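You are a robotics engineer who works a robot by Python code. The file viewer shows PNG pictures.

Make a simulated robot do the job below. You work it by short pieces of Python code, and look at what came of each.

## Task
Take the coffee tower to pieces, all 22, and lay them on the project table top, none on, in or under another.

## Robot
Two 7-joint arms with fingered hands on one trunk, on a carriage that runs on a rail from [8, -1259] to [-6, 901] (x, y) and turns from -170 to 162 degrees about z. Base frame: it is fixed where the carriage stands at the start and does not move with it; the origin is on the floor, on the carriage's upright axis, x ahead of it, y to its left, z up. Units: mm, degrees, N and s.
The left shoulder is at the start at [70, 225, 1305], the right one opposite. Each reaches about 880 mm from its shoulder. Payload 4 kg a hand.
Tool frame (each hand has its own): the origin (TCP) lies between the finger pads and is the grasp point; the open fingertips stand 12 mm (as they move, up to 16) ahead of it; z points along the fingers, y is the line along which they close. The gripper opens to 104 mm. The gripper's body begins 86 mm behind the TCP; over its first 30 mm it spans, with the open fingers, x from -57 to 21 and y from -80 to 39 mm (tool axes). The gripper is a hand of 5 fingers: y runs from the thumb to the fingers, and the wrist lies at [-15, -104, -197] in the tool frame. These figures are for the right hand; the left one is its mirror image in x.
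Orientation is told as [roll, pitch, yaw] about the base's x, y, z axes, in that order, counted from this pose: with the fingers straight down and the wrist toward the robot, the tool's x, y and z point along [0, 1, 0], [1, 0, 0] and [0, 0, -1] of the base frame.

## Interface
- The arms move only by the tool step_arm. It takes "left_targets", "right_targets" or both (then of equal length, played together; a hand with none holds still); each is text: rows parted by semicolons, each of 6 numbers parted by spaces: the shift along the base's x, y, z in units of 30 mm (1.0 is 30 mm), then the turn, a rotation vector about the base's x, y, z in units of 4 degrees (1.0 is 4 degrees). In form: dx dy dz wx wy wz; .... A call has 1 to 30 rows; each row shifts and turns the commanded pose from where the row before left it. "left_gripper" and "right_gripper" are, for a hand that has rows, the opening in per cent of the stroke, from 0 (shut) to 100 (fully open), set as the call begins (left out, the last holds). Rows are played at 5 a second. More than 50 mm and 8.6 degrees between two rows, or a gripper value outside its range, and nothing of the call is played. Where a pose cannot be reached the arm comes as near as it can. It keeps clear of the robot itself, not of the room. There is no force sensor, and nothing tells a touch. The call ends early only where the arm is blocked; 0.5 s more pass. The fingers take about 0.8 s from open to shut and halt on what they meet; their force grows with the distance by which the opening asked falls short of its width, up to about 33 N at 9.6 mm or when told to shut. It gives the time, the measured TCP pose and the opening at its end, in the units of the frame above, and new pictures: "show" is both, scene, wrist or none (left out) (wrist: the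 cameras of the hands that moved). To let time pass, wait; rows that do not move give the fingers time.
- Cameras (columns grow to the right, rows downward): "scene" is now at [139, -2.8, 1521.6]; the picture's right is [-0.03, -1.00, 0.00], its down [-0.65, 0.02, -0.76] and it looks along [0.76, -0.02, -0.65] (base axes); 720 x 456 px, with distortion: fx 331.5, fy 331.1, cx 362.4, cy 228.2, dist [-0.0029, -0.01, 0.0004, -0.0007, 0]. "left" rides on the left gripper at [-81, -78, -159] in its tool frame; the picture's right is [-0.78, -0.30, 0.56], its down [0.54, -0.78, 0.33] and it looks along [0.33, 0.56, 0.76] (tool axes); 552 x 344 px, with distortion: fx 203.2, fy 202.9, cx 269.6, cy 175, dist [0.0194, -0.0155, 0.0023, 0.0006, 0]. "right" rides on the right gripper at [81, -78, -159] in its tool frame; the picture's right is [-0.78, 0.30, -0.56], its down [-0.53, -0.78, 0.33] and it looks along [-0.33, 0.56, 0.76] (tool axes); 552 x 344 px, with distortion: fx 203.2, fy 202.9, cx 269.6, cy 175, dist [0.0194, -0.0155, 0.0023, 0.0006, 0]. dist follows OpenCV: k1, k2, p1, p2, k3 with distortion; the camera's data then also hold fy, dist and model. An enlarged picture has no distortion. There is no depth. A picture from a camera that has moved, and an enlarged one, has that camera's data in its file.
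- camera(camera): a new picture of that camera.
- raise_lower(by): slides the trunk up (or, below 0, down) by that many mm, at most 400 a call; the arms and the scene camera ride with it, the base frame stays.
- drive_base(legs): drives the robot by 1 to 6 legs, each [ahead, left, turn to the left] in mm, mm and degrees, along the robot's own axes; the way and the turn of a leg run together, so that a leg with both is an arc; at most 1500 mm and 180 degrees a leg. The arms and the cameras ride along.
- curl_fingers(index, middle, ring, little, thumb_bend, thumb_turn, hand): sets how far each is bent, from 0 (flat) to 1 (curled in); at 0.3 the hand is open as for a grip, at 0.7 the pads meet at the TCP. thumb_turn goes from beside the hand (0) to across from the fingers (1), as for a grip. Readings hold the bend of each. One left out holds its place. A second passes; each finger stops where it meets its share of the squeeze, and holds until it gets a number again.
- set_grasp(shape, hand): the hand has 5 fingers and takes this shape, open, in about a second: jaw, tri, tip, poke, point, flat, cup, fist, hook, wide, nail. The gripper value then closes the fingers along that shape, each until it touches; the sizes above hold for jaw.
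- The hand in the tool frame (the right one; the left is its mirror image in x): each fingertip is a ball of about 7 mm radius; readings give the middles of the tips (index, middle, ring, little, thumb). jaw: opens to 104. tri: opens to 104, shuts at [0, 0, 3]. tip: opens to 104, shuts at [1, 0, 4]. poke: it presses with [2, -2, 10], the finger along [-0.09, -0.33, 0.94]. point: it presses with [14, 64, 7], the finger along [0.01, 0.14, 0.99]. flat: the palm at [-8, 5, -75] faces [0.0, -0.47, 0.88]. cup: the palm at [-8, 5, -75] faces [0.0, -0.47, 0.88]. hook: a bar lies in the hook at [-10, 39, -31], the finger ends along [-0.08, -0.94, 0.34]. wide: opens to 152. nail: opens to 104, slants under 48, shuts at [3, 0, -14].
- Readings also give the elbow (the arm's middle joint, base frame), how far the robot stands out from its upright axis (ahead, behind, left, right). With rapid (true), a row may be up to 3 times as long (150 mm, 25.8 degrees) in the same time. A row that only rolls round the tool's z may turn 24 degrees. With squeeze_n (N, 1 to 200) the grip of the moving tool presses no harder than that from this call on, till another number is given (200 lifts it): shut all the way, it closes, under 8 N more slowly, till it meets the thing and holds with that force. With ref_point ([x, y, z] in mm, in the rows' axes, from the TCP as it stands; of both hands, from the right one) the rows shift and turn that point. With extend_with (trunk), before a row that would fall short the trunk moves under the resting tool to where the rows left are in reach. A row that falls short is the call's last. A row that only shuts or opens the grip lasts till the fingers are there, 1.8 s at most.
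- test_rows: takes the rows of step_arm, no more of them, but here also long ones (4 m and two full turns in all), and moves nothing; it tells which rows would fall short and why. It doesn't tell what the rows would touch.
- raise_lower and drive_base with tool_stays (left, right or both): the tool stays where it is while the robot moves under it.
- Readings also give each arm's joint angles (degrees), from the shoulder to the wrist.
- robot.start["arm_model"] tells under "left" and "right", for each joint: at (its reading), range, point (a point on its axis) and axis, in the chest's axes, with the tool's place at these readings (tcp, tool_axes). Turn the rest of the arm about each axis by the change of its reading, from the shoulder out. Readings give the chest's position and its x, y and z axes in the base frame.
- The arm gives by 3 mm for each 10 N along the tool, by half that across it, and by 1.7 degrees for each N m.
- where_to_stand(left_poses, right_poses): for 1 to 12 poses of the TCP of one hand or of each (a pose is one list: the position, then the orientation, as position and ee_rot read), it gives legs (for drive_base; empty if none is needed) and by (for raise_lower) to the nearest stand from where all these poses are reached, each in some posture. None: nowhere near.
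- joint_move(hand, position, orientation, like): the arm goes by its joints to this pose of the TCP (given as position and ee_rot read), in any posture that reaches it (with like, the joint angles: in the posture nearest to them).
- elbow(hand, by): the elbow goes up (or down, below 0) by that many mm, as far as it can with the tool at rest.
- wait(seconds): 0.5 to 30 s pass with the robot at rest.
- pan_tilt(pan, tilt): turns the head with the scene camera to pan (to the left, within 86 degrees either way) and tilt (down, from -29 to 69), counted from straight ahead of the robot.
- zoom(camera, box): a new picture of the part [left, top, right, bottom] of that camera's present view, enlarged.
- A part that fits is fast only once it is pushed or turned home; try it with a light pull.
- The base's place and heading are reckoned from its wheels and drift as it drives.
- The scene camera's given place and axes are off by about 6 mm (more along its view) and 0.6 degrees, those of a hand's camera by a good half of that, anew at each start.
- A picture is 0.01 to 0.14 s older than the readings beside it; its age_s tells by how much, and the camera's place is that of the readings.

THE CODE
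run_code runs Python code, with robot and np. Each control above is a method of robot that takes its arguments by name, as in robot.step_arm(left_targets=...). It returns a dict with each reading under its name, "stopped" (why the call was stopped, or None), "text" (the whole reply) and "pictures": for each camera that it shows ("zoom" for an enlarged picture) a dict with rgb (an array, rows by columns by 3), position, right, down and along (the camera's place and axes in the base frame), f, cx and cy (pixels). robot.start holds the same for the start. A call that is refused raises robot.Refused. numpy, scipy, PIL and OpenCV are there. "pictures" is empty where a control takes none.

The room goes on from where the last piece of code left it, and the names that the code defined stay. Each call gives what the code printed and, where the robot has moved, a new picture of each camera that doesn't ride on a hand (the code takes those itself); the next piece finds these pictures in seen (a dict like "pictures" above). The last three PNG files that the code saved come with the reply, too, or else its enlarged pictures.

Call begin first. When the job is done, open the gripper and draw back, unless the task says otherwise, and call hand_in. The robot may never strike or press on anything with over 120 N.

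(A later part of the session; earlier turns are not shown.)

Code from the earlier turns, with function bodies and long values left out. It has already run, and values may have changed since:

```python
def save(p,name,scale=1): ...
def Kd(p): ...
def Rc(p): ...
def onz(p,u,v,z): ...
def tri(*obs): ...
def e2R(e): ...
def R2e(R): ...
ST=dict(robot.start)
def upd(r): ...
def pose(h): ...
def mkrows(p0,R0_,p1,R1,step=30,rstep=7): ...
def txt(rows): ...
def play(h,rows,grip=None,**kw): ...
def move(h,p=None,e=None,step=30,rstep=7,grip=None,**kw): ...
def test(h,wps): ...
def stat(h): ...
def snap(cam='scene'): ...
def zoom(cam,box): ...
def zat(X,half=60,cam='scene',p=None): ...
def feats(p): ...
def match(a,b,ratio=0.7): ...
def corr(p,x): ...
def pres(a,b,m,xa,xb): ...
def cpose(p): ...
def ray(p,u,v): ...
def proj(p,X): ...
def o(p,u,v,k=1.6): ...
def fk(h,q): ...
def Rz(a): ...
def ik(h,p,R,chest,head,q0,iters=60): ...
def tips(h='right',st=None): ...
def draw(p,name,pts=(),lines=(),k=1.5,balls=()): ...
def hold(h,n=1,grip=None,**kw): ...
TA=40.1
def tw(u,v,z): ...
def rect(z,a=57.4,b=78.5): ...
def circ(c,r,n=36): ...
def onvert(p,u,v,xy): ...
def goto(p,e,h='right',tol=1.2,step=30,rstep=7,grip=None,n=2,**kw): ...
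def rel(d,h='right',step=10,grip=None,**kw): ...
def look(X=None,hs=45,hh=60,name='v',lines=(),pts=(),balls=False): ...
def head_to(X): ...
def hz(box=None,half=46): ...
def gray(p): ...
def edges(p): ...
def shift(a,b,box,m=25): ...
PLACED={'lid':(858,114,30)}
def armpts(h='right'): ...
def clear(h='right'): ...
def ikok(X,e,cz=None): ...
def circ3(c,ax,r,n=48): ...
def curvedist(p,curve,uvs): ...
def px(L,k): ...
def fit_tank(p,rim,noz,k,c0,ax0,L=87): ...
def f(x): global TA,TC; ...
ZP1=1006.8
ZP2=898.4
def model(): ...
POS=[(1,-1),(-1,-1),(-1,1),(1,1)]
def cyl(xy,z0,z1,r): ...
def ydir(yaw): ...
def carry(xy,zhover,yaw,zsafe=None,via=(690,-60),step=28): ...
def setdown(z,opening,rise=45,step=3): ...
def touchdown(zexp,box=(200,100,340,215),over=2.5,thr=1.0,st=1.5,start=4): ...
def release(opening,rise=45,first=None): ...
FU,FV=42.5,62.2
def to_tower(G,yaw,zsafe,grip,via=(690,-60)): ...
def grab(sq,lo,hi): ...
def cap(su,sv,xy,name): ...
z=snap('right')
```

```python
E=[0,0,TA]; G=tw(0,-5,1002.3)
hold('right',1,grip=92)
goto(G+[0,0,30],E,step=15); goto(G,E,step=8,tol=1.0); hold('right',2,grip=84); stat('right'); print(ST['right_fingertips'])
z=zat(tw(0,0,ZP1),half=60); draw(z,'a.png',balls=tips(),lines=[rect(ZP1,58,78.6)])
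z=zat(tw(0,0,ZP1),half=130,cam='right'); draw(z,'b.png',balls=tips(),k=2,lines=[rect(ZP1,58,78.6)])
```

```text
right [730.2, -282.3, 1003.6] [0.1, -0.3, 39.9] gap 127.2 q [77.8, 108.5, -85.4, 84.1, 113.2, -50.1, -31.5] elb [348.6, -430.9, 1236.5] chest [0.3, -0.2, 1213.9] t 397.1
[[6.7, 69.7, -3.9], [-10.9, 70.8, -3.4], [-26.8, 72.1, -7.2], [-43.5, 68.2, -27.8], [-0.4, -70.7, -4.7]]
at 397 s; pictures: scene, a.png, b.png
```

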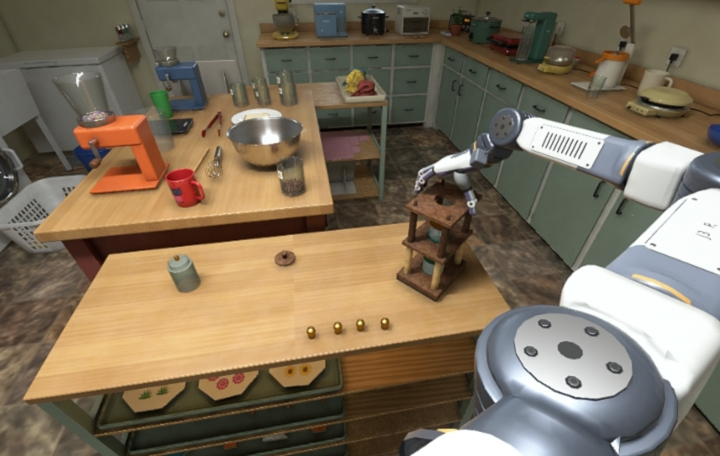

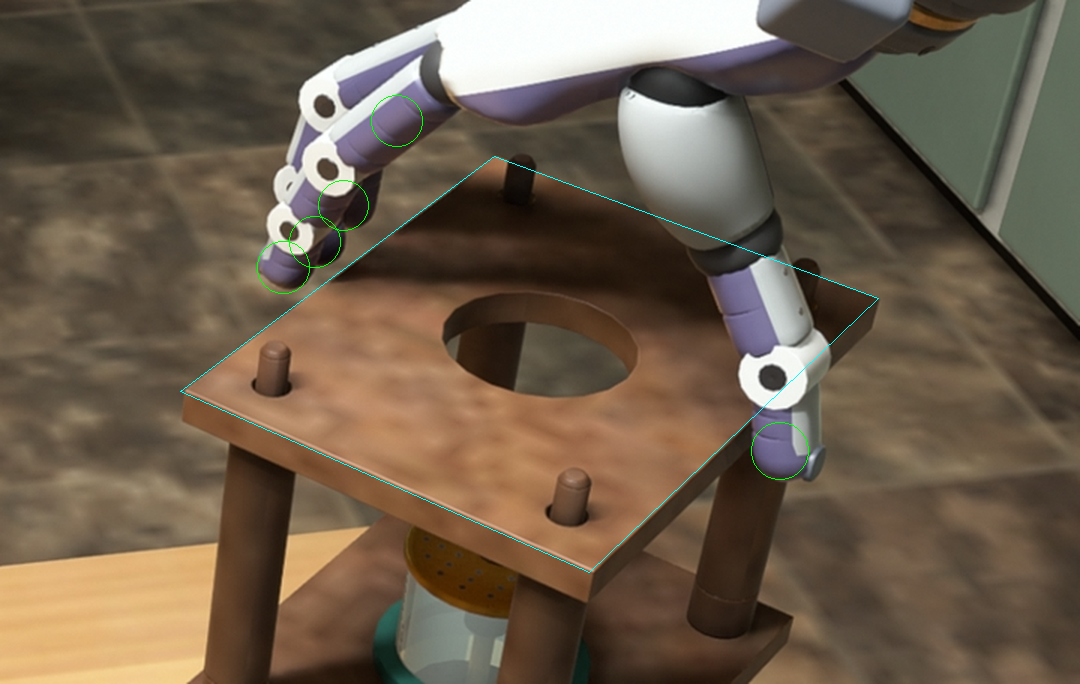

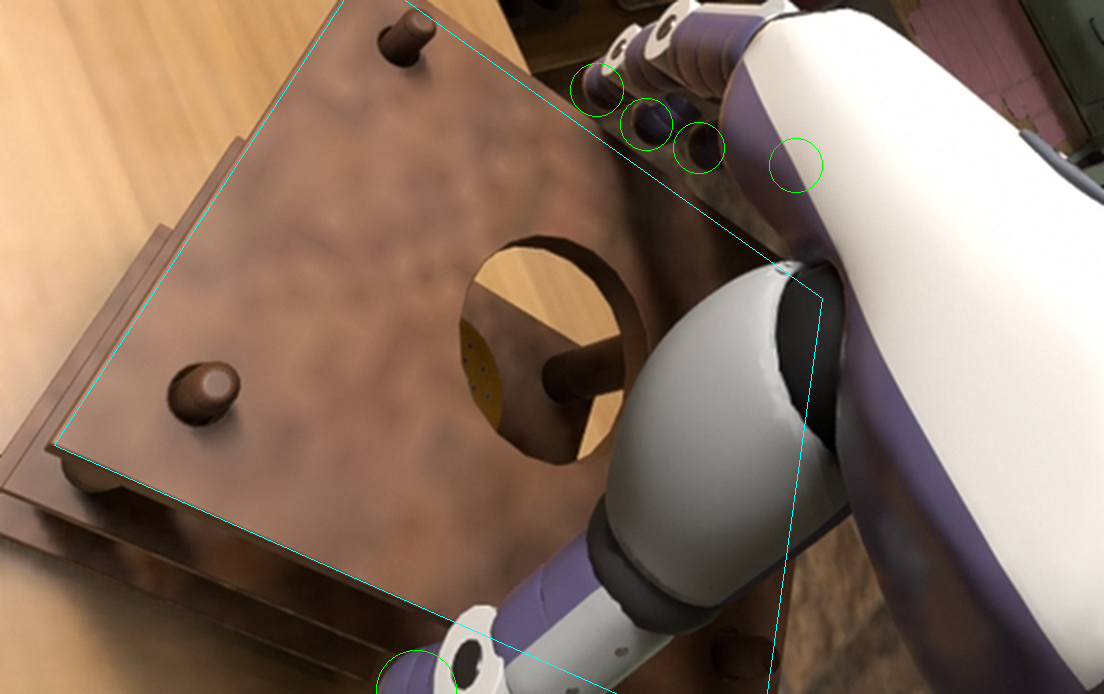

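```python
rel([0.5,0,-3],step=3); hold('right'); stat('right')
grab(18,100,122); print(ST['right_fingertips'])
z=zat(tw(0,0,ZP1),half=60); draw(z,'a.png',lines=[rect(ZP1,58,78.6)])
Pg,Rg=pose('right')
rel([0,0,6],step=1.5); stat('right')
z=zat(tw(0,0,960),half=80); draw(z,'b.png',lines=[rect(ZP1+6,58,78.6),rect(ZP2,58,78.6)])
z=zat(tw(0,0,ZP1),half=130,cam='right'); draw(z,'c.png',k=2,lines=[rect(ZP1+6,58,78.6)])
```

```text
right [730.1, -282.6, 1000.7] [0.1, -0.3, 39.9] gap 127.1 q [77.7, 108.4, -86.0, 84.0, 113.5, -49.6, -31.8] elb [349.7, -431.2, 1235.0] chest [0.3, -0.2, 1213.9] t 398.1
grab [730.3, -282.3, 1001.9] 110.3 [[5.9, 64.4, 1.0], [-10.5, 60.4, 3.1], [1.0, -64.7, -0.3]]
[[5.9, 64.4, 1.0], [-10.5, 60.4, 3.1], [-26.5, 61.2, -0.3], [-43.4, 54.4, -16.6], [1.0, -64.7, -0.3]]
right [730.6, -283.3, 1004.2] [0.2, -0.2, 39.9] gap 109.5 q [77.7, 108.6, -85.0, 84.0, 113.3, -50.6, -31.5] elb [347.5, -430.0, 1235.6] chest [0.3, 0.6, 1213.2] t 400.9
at 401 s; pictures: scene, a.png, b.png, c.png
```

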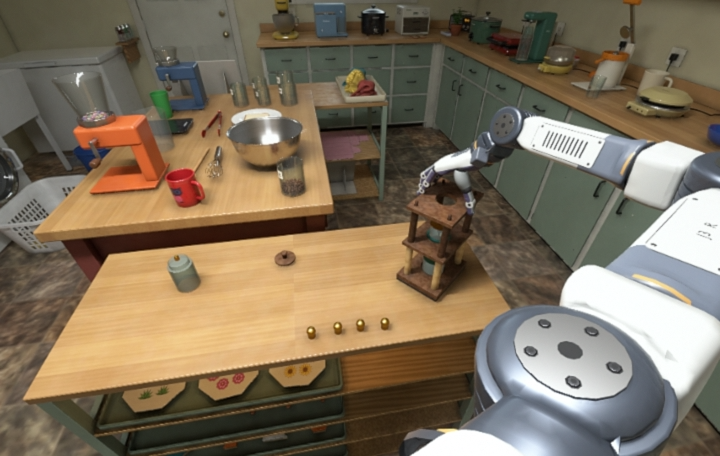

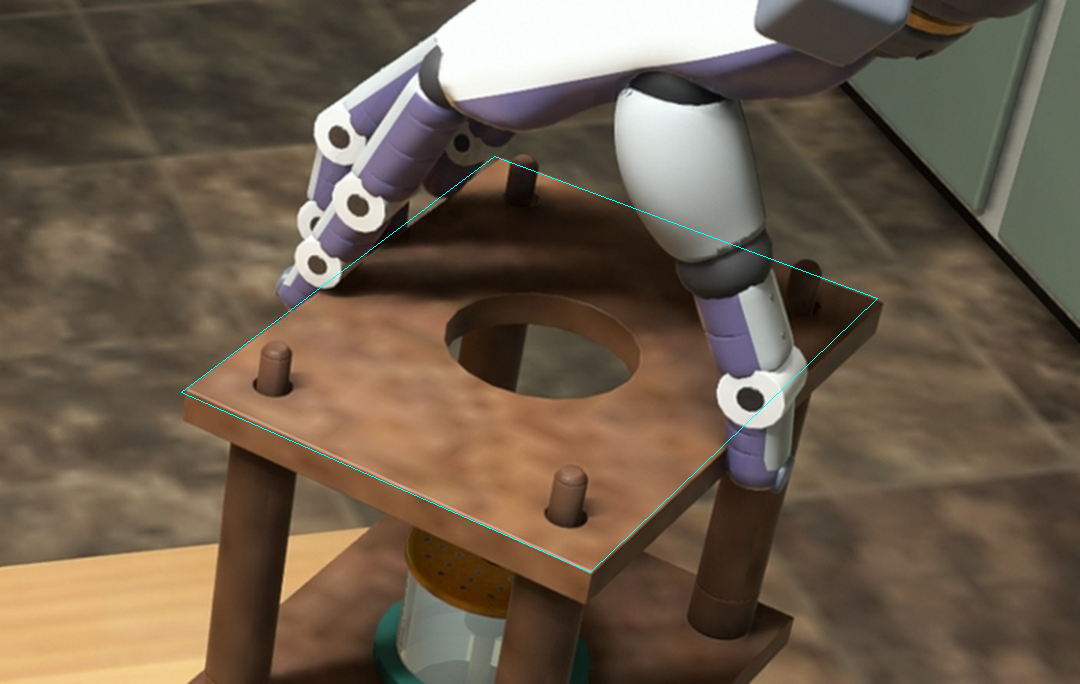

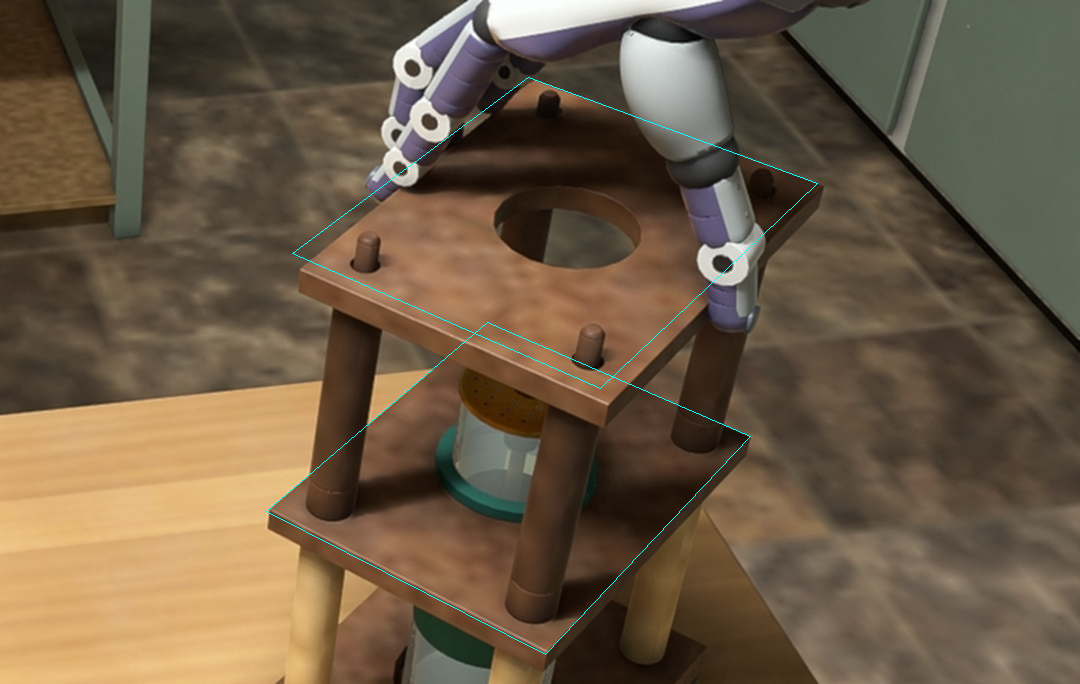

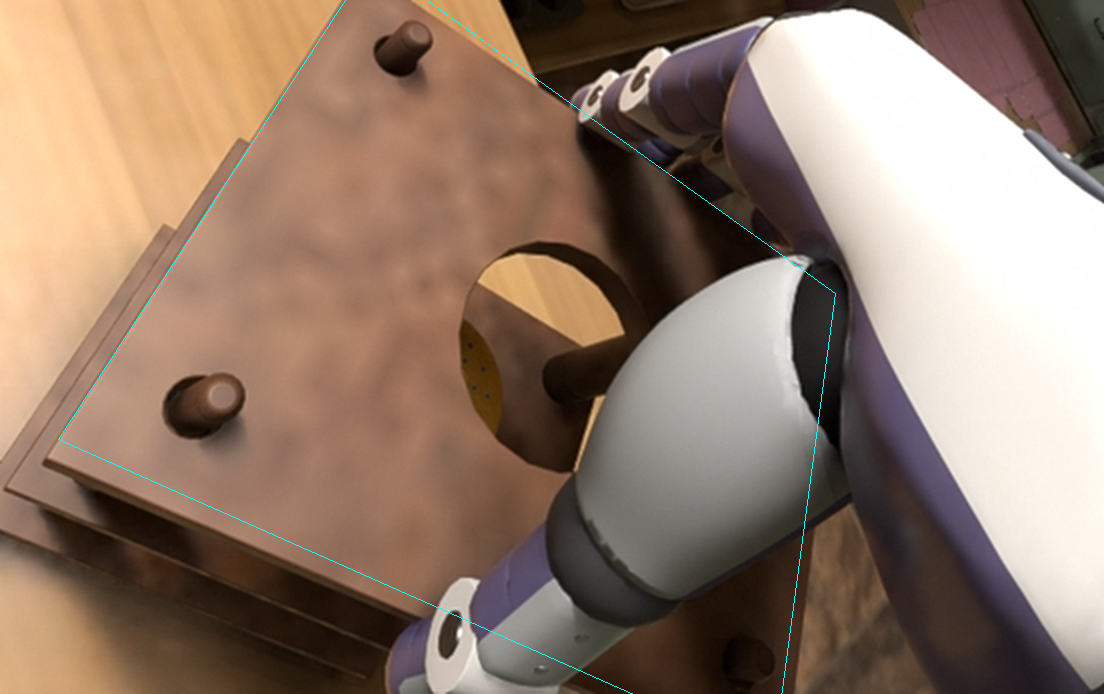

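```python
w=ydir(TA)*2.0
play('right',[np.r_[0,0,1.25/30,w/4/4]]*4); hold('right'); stat('right'); print(ST['right_fingertips'])
z=zat(tw(0,0,960),half=80); draw(z,'b.png',lines=[rect(ZP1+9,58,78.6),rect(ZP2,58,78.6)])
z=zat(tw(0,0,ZP1),half=130,cam='right'); draw(z,'c.png',k=2,lines=[rect(ZP1+9,58,78.6)])
```

```text
right [730.1, -283.5, 1011.1] [2.1, -0.4, 39.8] gap 109.5 q [78.3, 108.0, -84.7, 82.2, 115.3, -52.6, -32.4] elb [350.0, -431.8, 1234.2] chest [1.1, -0.7, 1214.4] t 402.5
[[5.5, 62.3, 2.3], [-10.7, 59.9, 3.1], [-26.7, 59.8, 0.1], [-43.4, 54.4, -16.6], [0.4, -65.6, -1.3]]
at 403 s; pictures: scene, b.png, c.png
```

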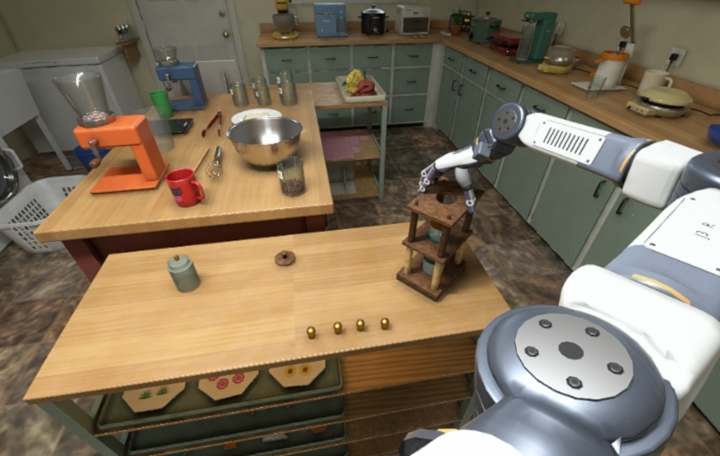

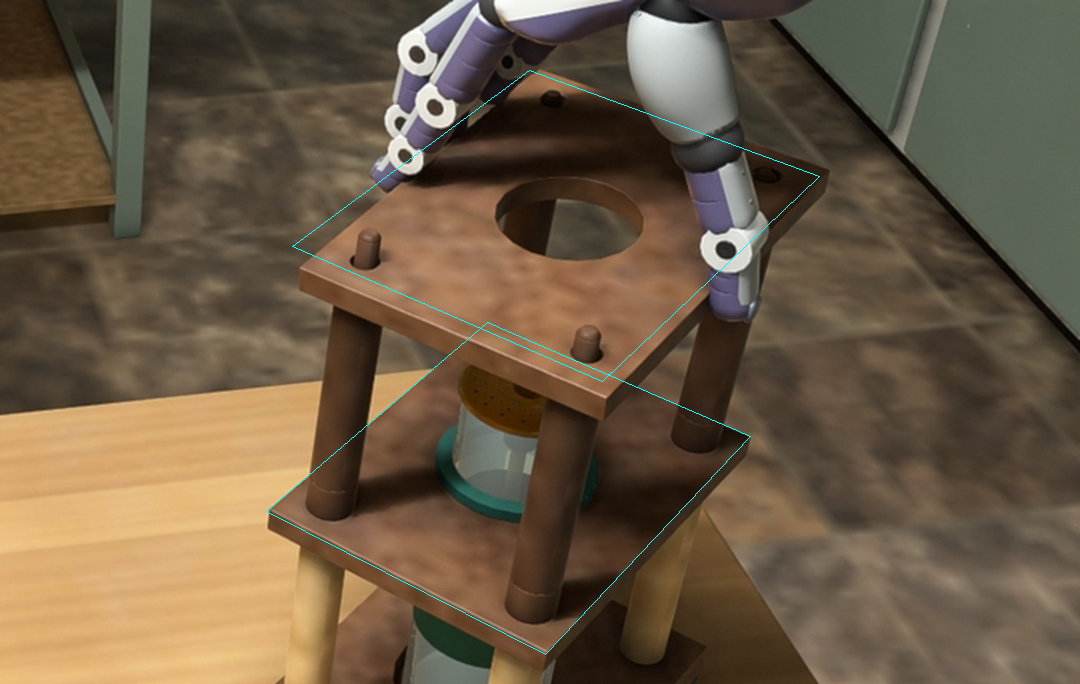

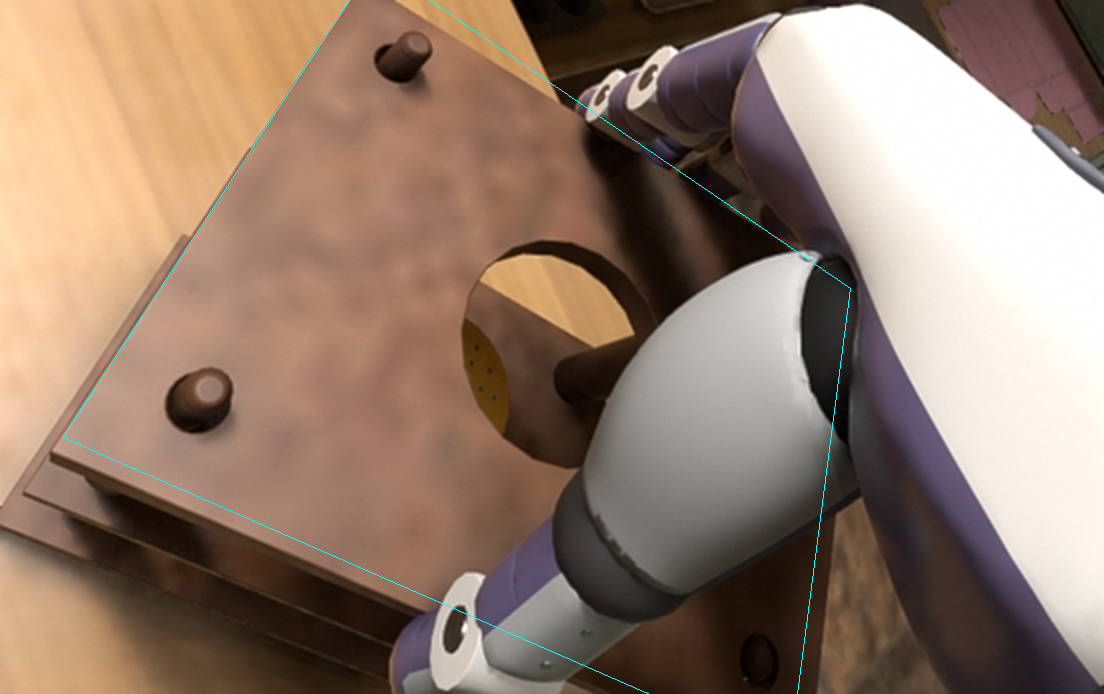

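```python
play('right',[np.r_[0,0,-1.5/30,-w/4/4]]*4); rel([0,0,-3.5],step=1.5); stat('right')
hold('right',3,grip=80); hold('right',1,grip=86)
G=tw(0.3,-6,1005); goto(G,[0,0,TA],step=4,tol=1.0); hold('right',2,grip=81); stat('right'); print(tips())
z=zat(tw(0,0,960),half=80); draw(z,'b.png',lines=[rect(ZP1,58,78.6),rect(ZP2,58,78.6)])
z=zat(tw(0,0,ZP1),half=60); draw(z,'a.png',lines=[rect(ZP1,58,78.6)],balls=tips())
```

```text
right [729.4, -282.8, 1004.4] [0.1, -0.6, 39.9] gap 109.0 q [77.6, 108.5, -85.3, 83.9, 113.6, -49.8, -31.7] elb [347.5, -429.3, 1234.6] chest [-0.4, 0.1, 1214.1] t 404.6
right [730.4, -282.4, 1005.6] [0.0, -0.1, 39.8] gap 123.7 q [77.3, 108.6, -84.7, 84.3, 112.9, -50.4, -31.0] elb [348.0, -430.5, 1235.7] chest [-0.2, 1.1, 1214.3] t 408.6
[[ 778.8 -234.  1009.3]
 [ 790.4 -247.  1008.2]
 [ 800.5 -258.8 1011.1]
 [ 809.  -273.4 1031.9]
 [ 677.8 -325.8 1009.7]]
at 409 s; pictures: scene, b.png, a.png
```

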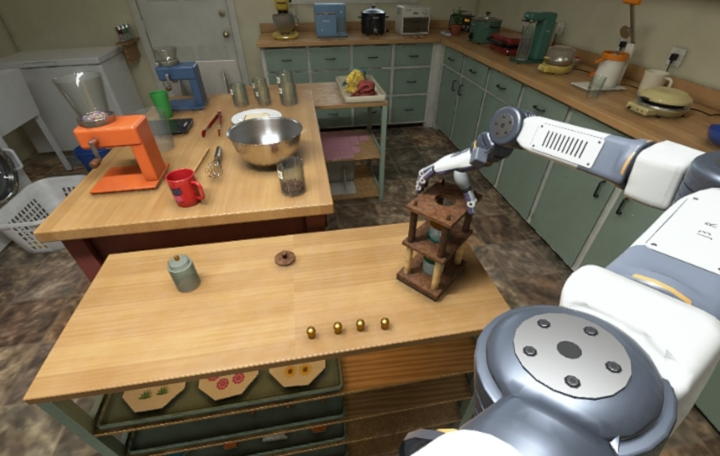

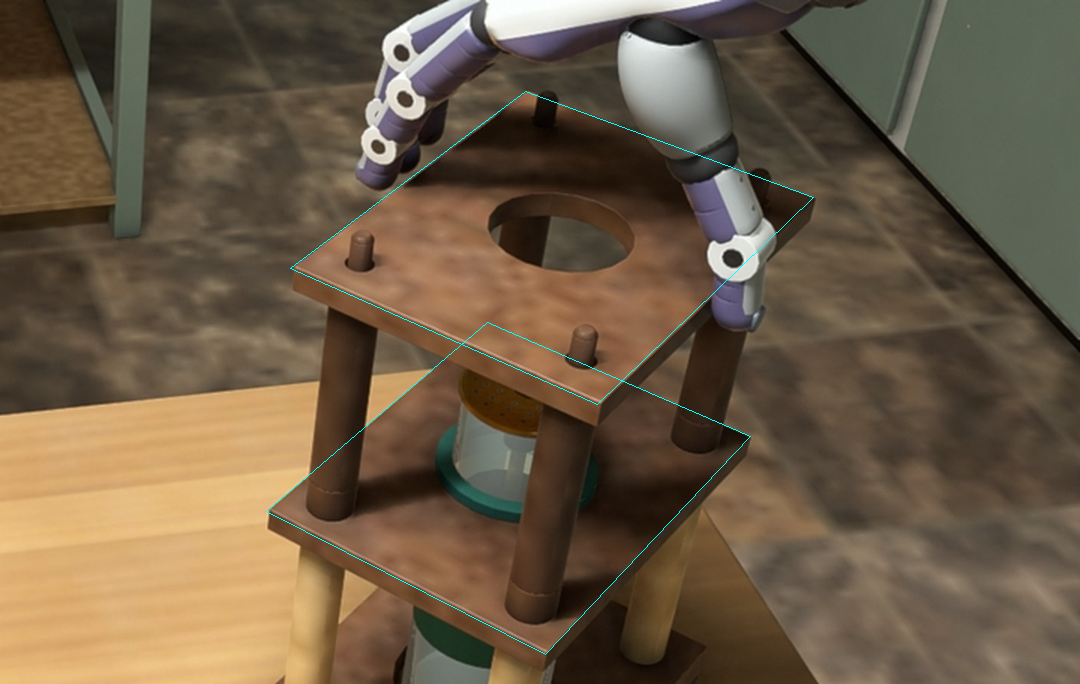

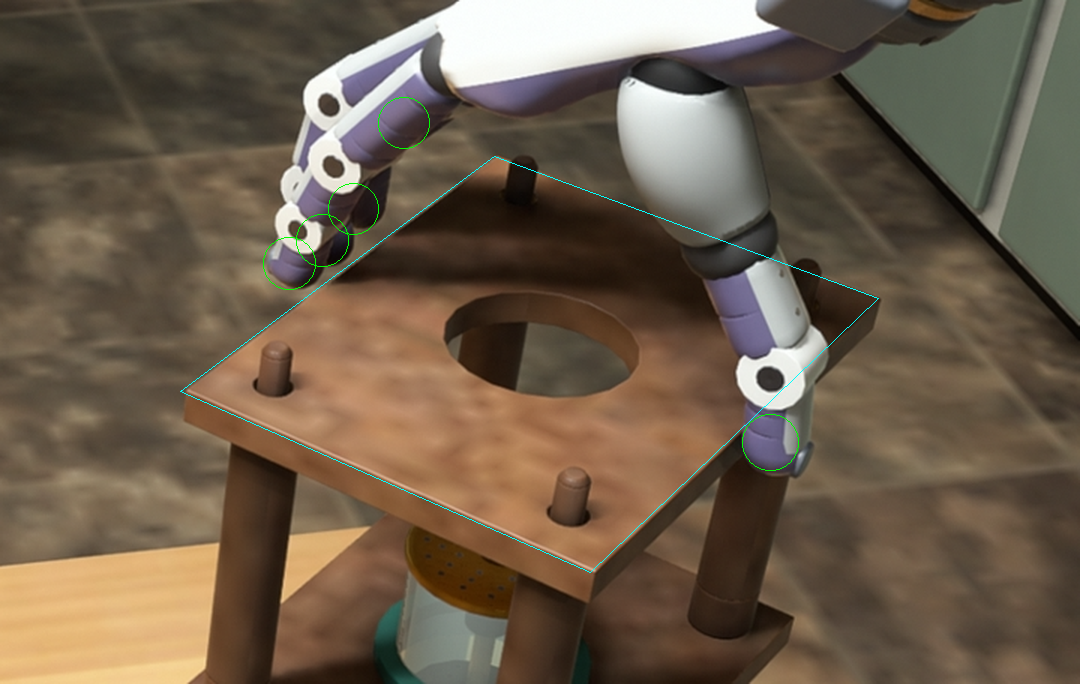

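```python
hold('right',1,grip=90); rel([0,0,50],step=10)
upd(robot.set_grasp(shape='tri',hand='right')); hold('right',2,grip=50)
G=tw(-41,0,1007.3); E=[0,0,TA]
goto(G+[0,0,25],E,step=15); goto(G,E,step=6,tol=1.0); hold('right'); stat('right'); print(tips())
z=zat(tw(-30,0,ZP1),half=60); draw(z,'a.png',lines=[rect(ZP1,58,78.6)],balls=tips()[[0,1,4]])
z=zat(tw(-30,0,ZP1),half=80,cam='right'); draw(z,'c.png',k=2,lines=[rect(ZP1,58,78.6),circ(tw(0,0,ZP1),25.5)],balls=tips()[[0,1,4]])
```

```text
right [703.1, -313.6, 1007.1] [0.1, -0.1, 39.8] gap 51.9 q [83.0, 113.9, -89.6, 86.5, 113.4, -51.9, -34.7] elb [315.5, -442.4, 1237.8] chest [-0.1, -0.0, 1220.2] t 417.6
[[ 723.1 -285.5 1003.4]
 [ 734.3 -299.7 1003.1]
 [ 713.5 -337.6 1061.7]
 [ 719.7 -348.2 1068.9]
 [ 676.9 -335.1 1003.7]]
at 418 s; pictures: scene, a.png, c.png
```

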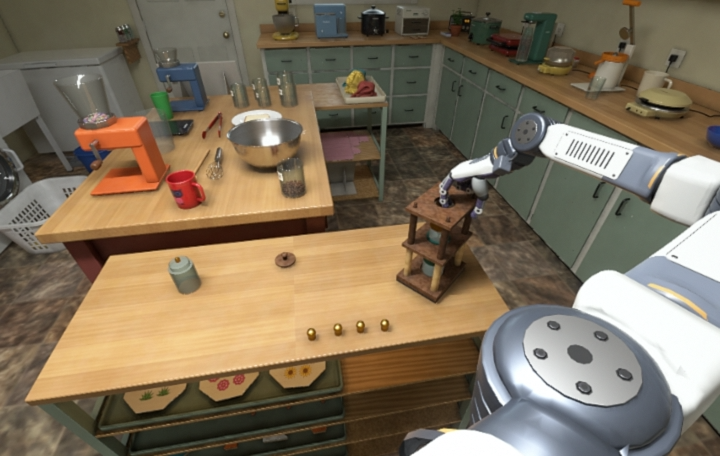

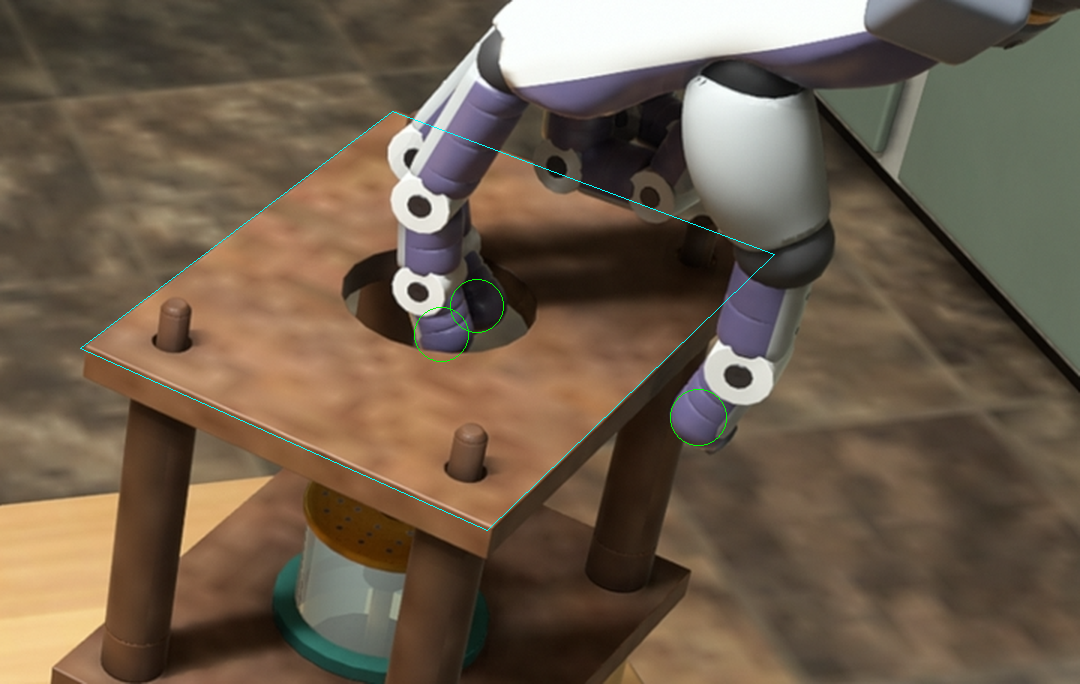

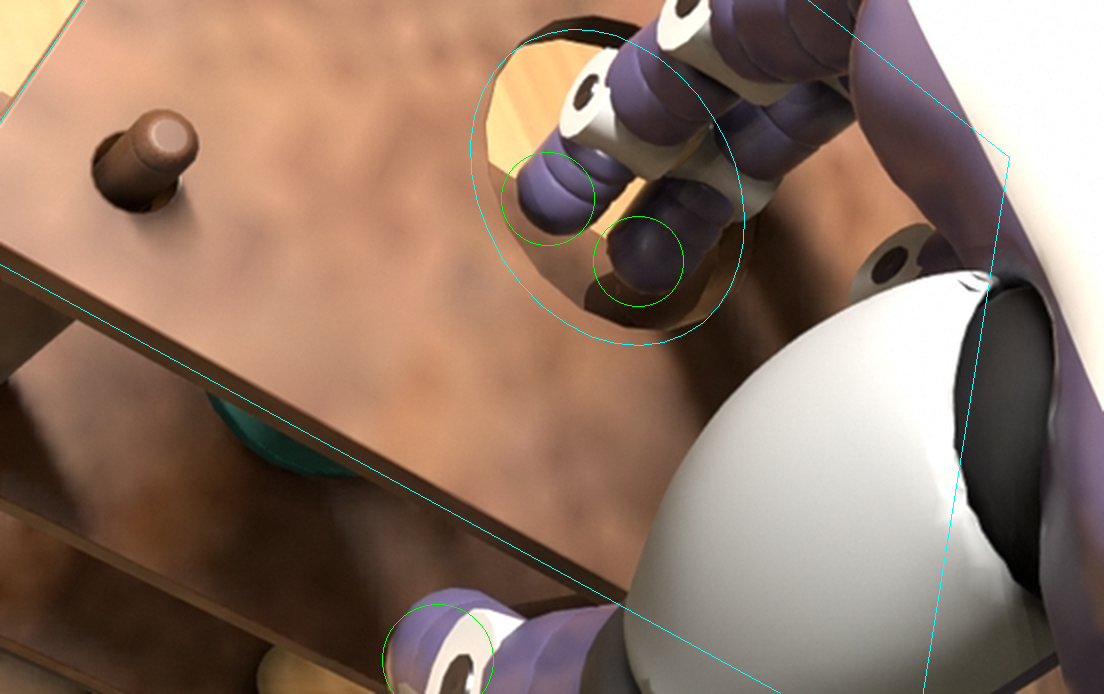

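```python
grab(20,24,42)
Pg,Rg=pose('right')
rel([0,0,7.5],step=1.5); hold('right'); stat('right'); print(ST['right_fingertips'])
z=zat(tw(0,0,960),half=80); draw(z,'b.png',lines=[rect(ZP1+7,58,78.6),rect(ZP2,58,78.6)])
z=zat(tw(0,0,ZP1),half=130,cam='right'); draw(z,'c.png',k=2,lines=[rect(ZP1+7,58,78.6)])
```

```text
grab [703.1, -313.7, 1006.9] 26.1 [[9.4, 19.0, 3.7], [-8.5, 19.0, 3.5], [-0.2, -23.2, 2.9]]
right [703.7, -313.4, 1012.2] [0.1, 0.0, 39.8] gap 26.1 q [82.8, 114.0, -88.3, 86.5, 113.1, -53.0, -34.2] elb [315.4, -442.7, 1234.4] chest [0.1, -0.0, 1220.2] t 421.8
[[9.4, 19.0, 3.7], [-8.5, 19.0, 3.5], [-24.8, -3.7, -65.9], [-37.2, -5.0, -70.6], [-0.2, -23.2, 2.9]]
at 422 s; pictures: scene, b.png, c.png
```

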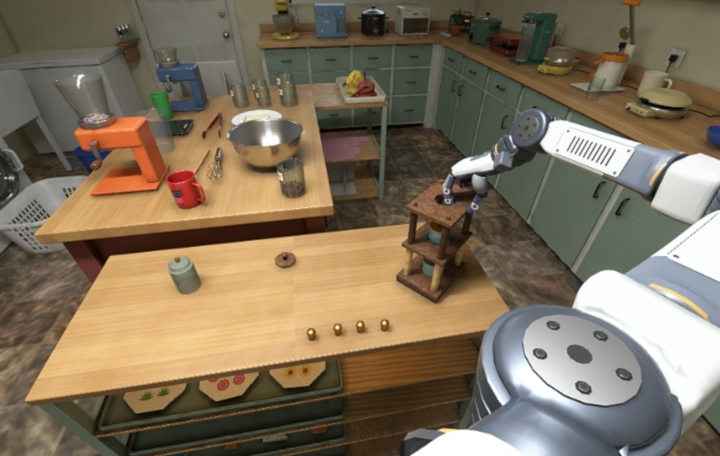

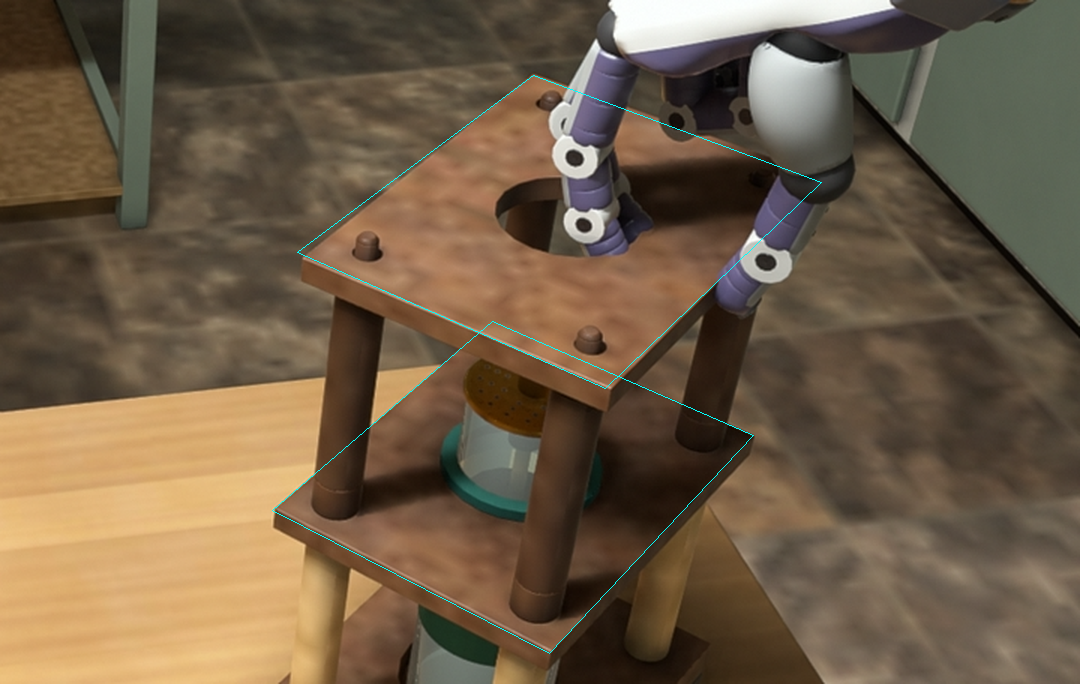

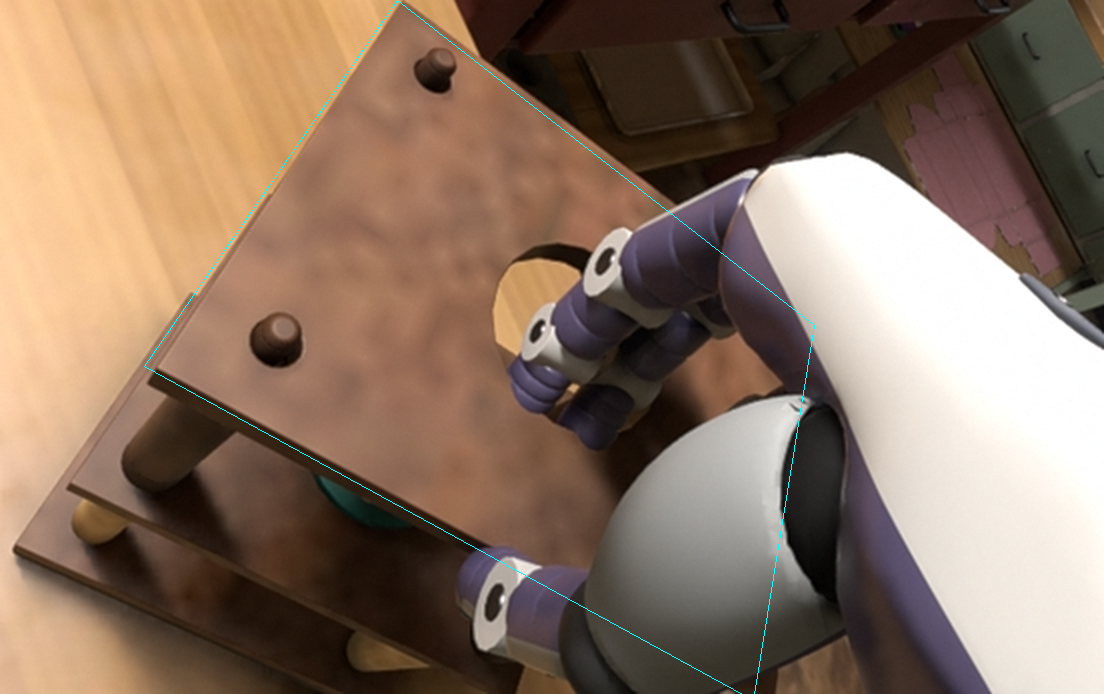

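```python
rel([0,0,9],step=1.5); stat('right')
z=zat(tw(0,0,960),half=80); draw(z,'a.png',lines=[rect(ZP1+15,58,78.6),rect(ZP2,58,78.6)],k=1.2)
rel([0,0,12],step=1.5); stat('right')
z=zat(tw(0,0,960),half=80); draw(z,'b.png',lines=[rect(ZP1+27,58,78.6),rect(ZP2,58,78.6)])
```

```text
right [702.9, -312.4, 1021.7] [0.1, 0.0, 39.8] gap 26.1 q [82.5, 114.2, -86.7, 86.8, 112.6, -54.3, -33.4] elb [314.3, -444.6, 1238.3] chest [0.1, -0.0, 1220.2] t 423.5
right [702.0, -312.1, 1034.8] [0.1, 0.0, 39.8] gap 25.8 q [82.2, 114.3, -84.5, 86.7, 112.2, -56.1, -32.6] elb [317.2, -445.5, 1239.7] chest [-0.0, -0.0, 1220.2] t 425.5
at 426 s; pictures: scene, a.png, b.png
```

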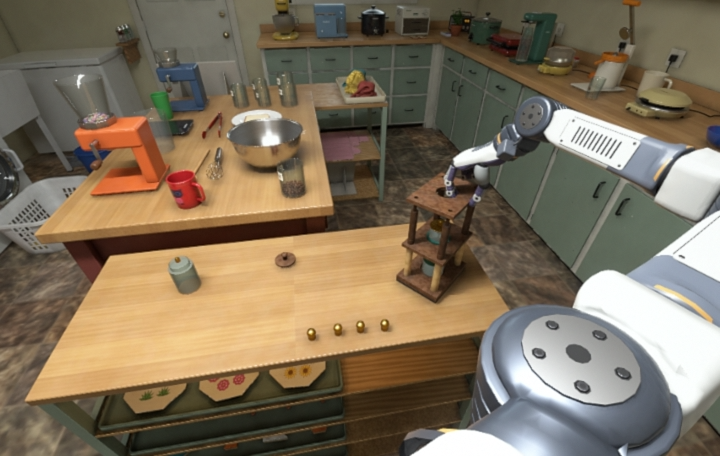

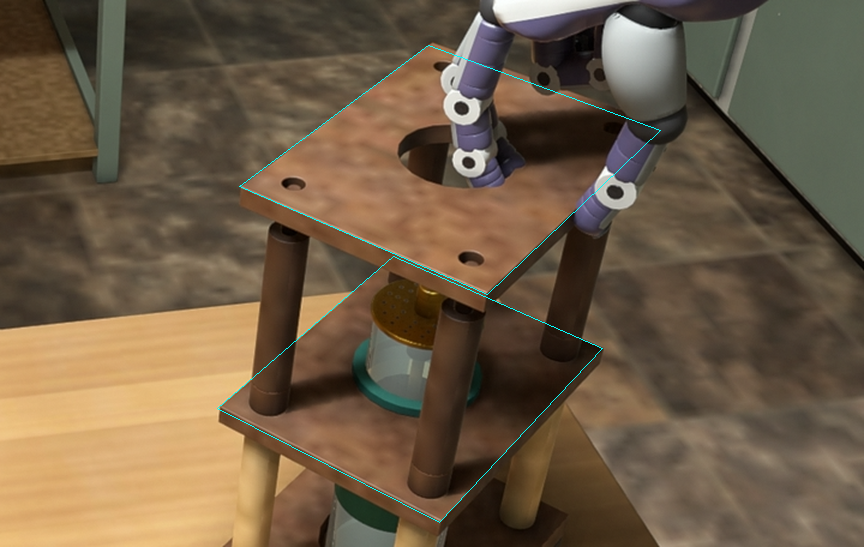

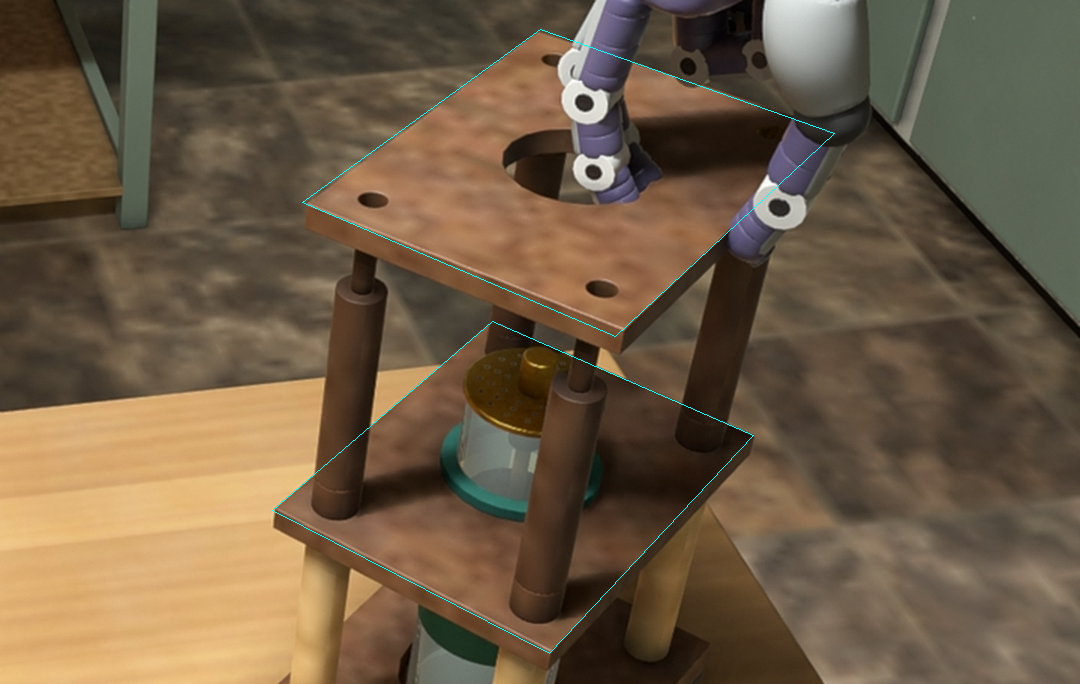

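```python
rel([0,0,35],step=8)
move('right',[640,-40,1070],[0,0,20],step=18); print(clear())
upd(robot.pan_tilt(pan=-25,tilt=42))
move('right',[600,200,950],[0,0,5],step=18); print(clear())
upd(robot.raise_lower(by=-80,tool_stays='right')); stat('right')
print(test('right',[([600,420,900],[0,0,0]),([600,420,770],[0,0,0])]))
z=zat(pose('right')[0],half=130,cam='right'); save(z,'c.png',1.6)
```

```text
(277, 460)
(193, 363)
right [600.2, 197.9, 949.6] [0.3, -0.2, 4.9] gap 25.9 q [75.1, 45.3, -69.9, 108.0, 44.6, -102.9, 87.5] elb [533.5, -138.9, 1080.8] chest [0.0, -0.5, 1139.7] t 437.6
every row is in reach
right fingertips at the last pose, as now bent (base frame): [[618.0, 429.0, 766.0], [618.0, 412.0, 766.0], [595.0, 396.0, 836.0], [594.0, 384.0, 840.0], [576.0, 421.0, 767.0]]
at 438 s; pictures: scene, c.png
```

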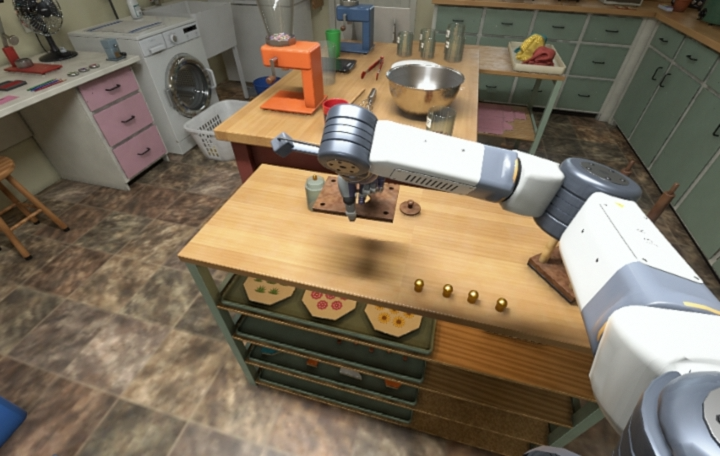

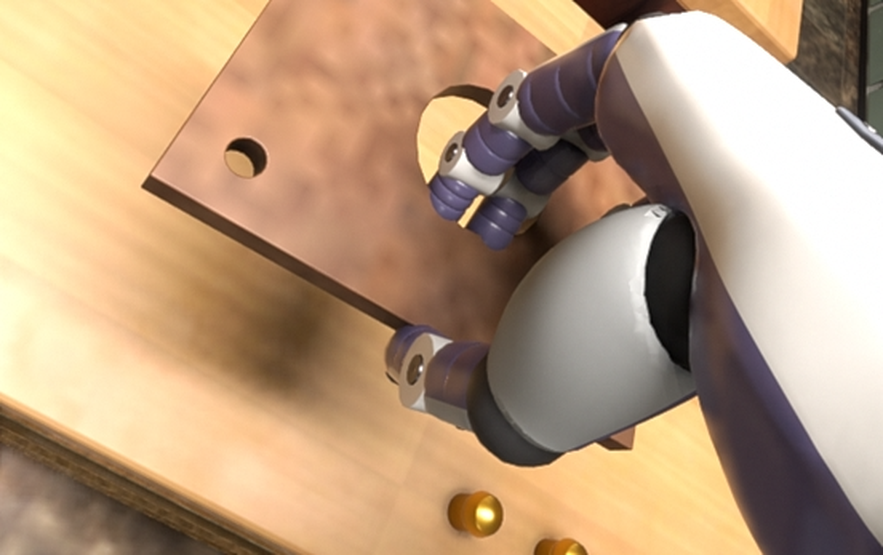

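```python
move('right',[600,420,880],[0,0,0],step=18); print(clear())
goto([600,420,795],[0,0,0],step=12); stat('right'); print(clear())
P,R=pose('right')
def prect(c,yaw,z,a=58,b=78.6):
    u=ydir(yaw);v=ydir(yaw-90);c=np.array([c[0],c[1],z]); return [c+s*a*u+t*b*v for s,t in((-1,-1),(1,-1),(1,1),(-1,1),(-1,-1))]
z=zat(P,half=130,cam='right'); draw(z,'a.png',k=1.6,lines=[prect(P+[41,0,0],0,P[2])])
touchdown(773.5,box=(60,40,230,330),over=2,thr=0.8)
stat('right')
z=zat(pose('right')[0],half=90,cam='right'); save(z,'b.png',1.6)
```

```text
(386, 308)
right [600.3, 419.7, 795.8] [0.0, 0.1, -0.1] gap 25.8 q [71.3, 1.8, -78.8, 45.1, 32.3, -81.2, 88.1] elb [439.8, 93.0, 1033.8] chest [0.1, 0.5, 1138.9] t 443.5
(398, 232)
touch [(776.0, 775.6, 0.1), (774.5, 774.6, 0.5), (773.0, 773.8, 0.6), (771.5, 772.6, 0.6)]
right [601.3, 419.9, 772.6] [0.1, 0.0, 0.0] gap 25.8 q [69.5, 0.6, -79.1, 42.0, 31.0, -78.3, 88.4] elb [430.3, 93.4, 1025.2] chest [-0.1, 0.4, 1139.0] t 447.2
at 447 s; pictures: scene, a.png, b.png
```

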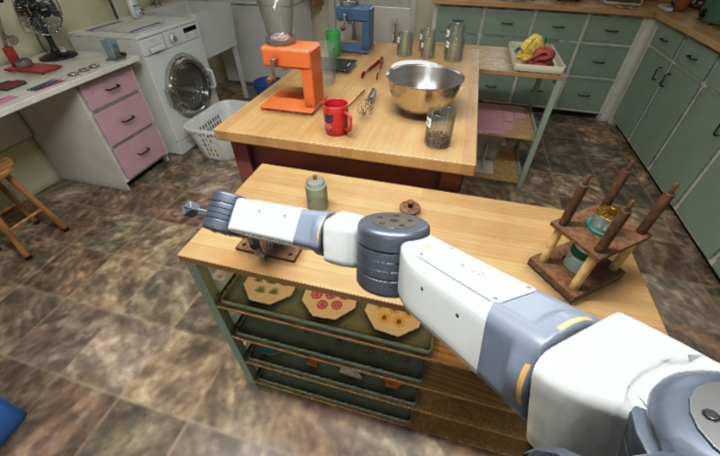

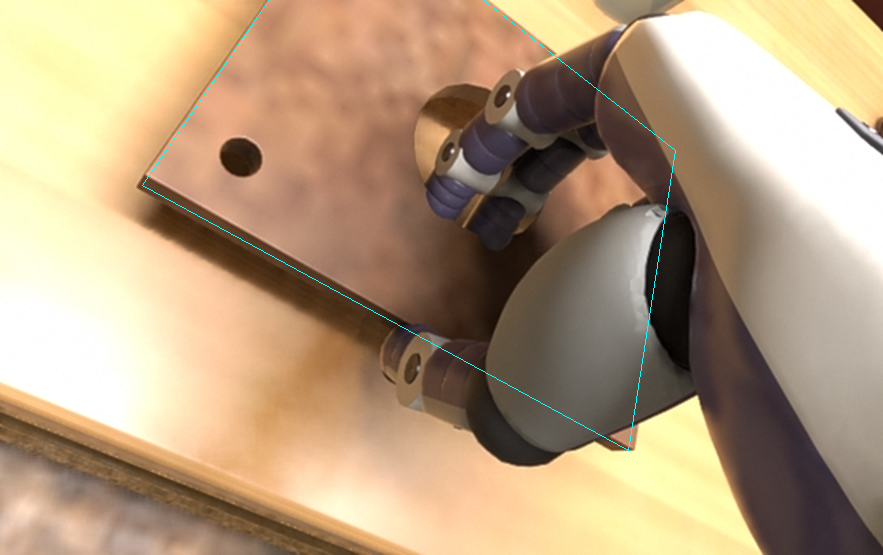

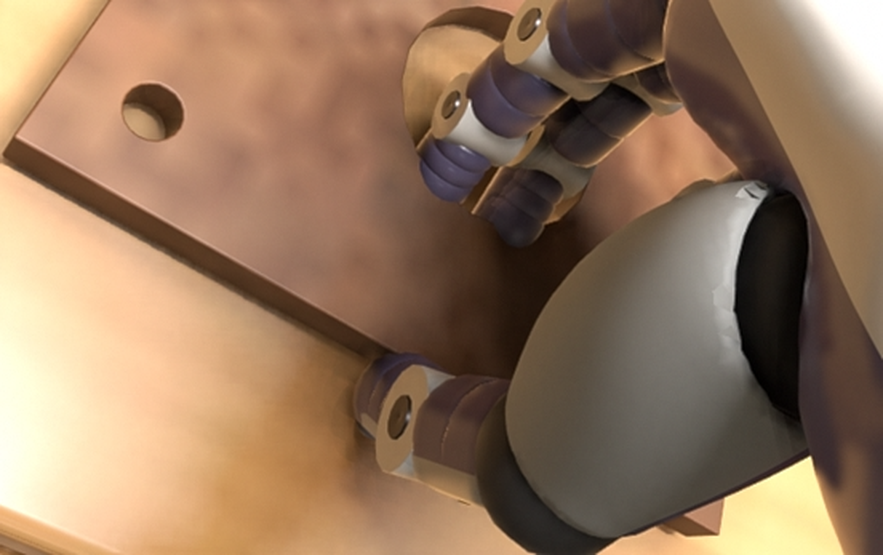

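```python
release(48,rise=50,first=36); PLACED['plate1']=(642,420,79)
z=zat([642,420,770],half=130,cam='right'); save(z,'a.png',1.4)
move('right',[610,300,950],[0,0,10],step=25)
upd(robot.raise_lower(by=90,tool_stays='right')); stat('right'); print(clear())
upd(robot.pan_tilt(pan=-50,tilt=38))
move('right',[660,0,1080],[0,0,25]); print(clear()); stat('right')
move('right',[735,-260,1110],[0,0,30],grip=42); hold('right'); stat('right'); print(clear())
ZS1=ZP1-10
pl=[c for su,sv in POS for c in cyl(tw(su*FU,sv*FV,0),ZP2,ZS1,9)]
z=zat(tw(0,0,960),half=70); draw(z,'b.png',lines=pl+[rect(ZP2,58,78.6)])
HP=zat(tw(0,0,980),half=110,cam='right'); draw(HP,'c.png',k=2,lines=pl+[rect(ZP2,58,78.6)])
```

```text
right [609.5, 299.3, 949.4] [-0.1, -0.1, 9.8] gap 50.1 q [71.6, 30.1, -76.7, 87.2, 37.1, -89.7, 84.6] elb [519.5, -53.8, 1136.8] chest [-0.1, 0.7, 1227.9] t 456.9
(264, 375)
(266, 463)
right [659.1, 0.9, 1081.2] [0.1, -0.4, 24.9] gap 50.1 q [72.0, 85.5, -62.2, 116.9, 65.9, -73.8, 48.7] elb [454.4, -355.0, 1223.7] chest [-0.8, -0.8, 1228.7] t 461.0
right [737.2, -258.9, 1108.6] [-0.2, 0.2, 30.3] gap 42.8 q [75.8, 107.3, -67.6, 88.2, 98.9, -62.4, -8.6] elb [354.0, -424.3, 1257.9] chest [-0.6, -0.7, 1228.3] t 463.9
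(289, 467)
at 464 s; pictures: scene, a.png, b.png, c.png
```

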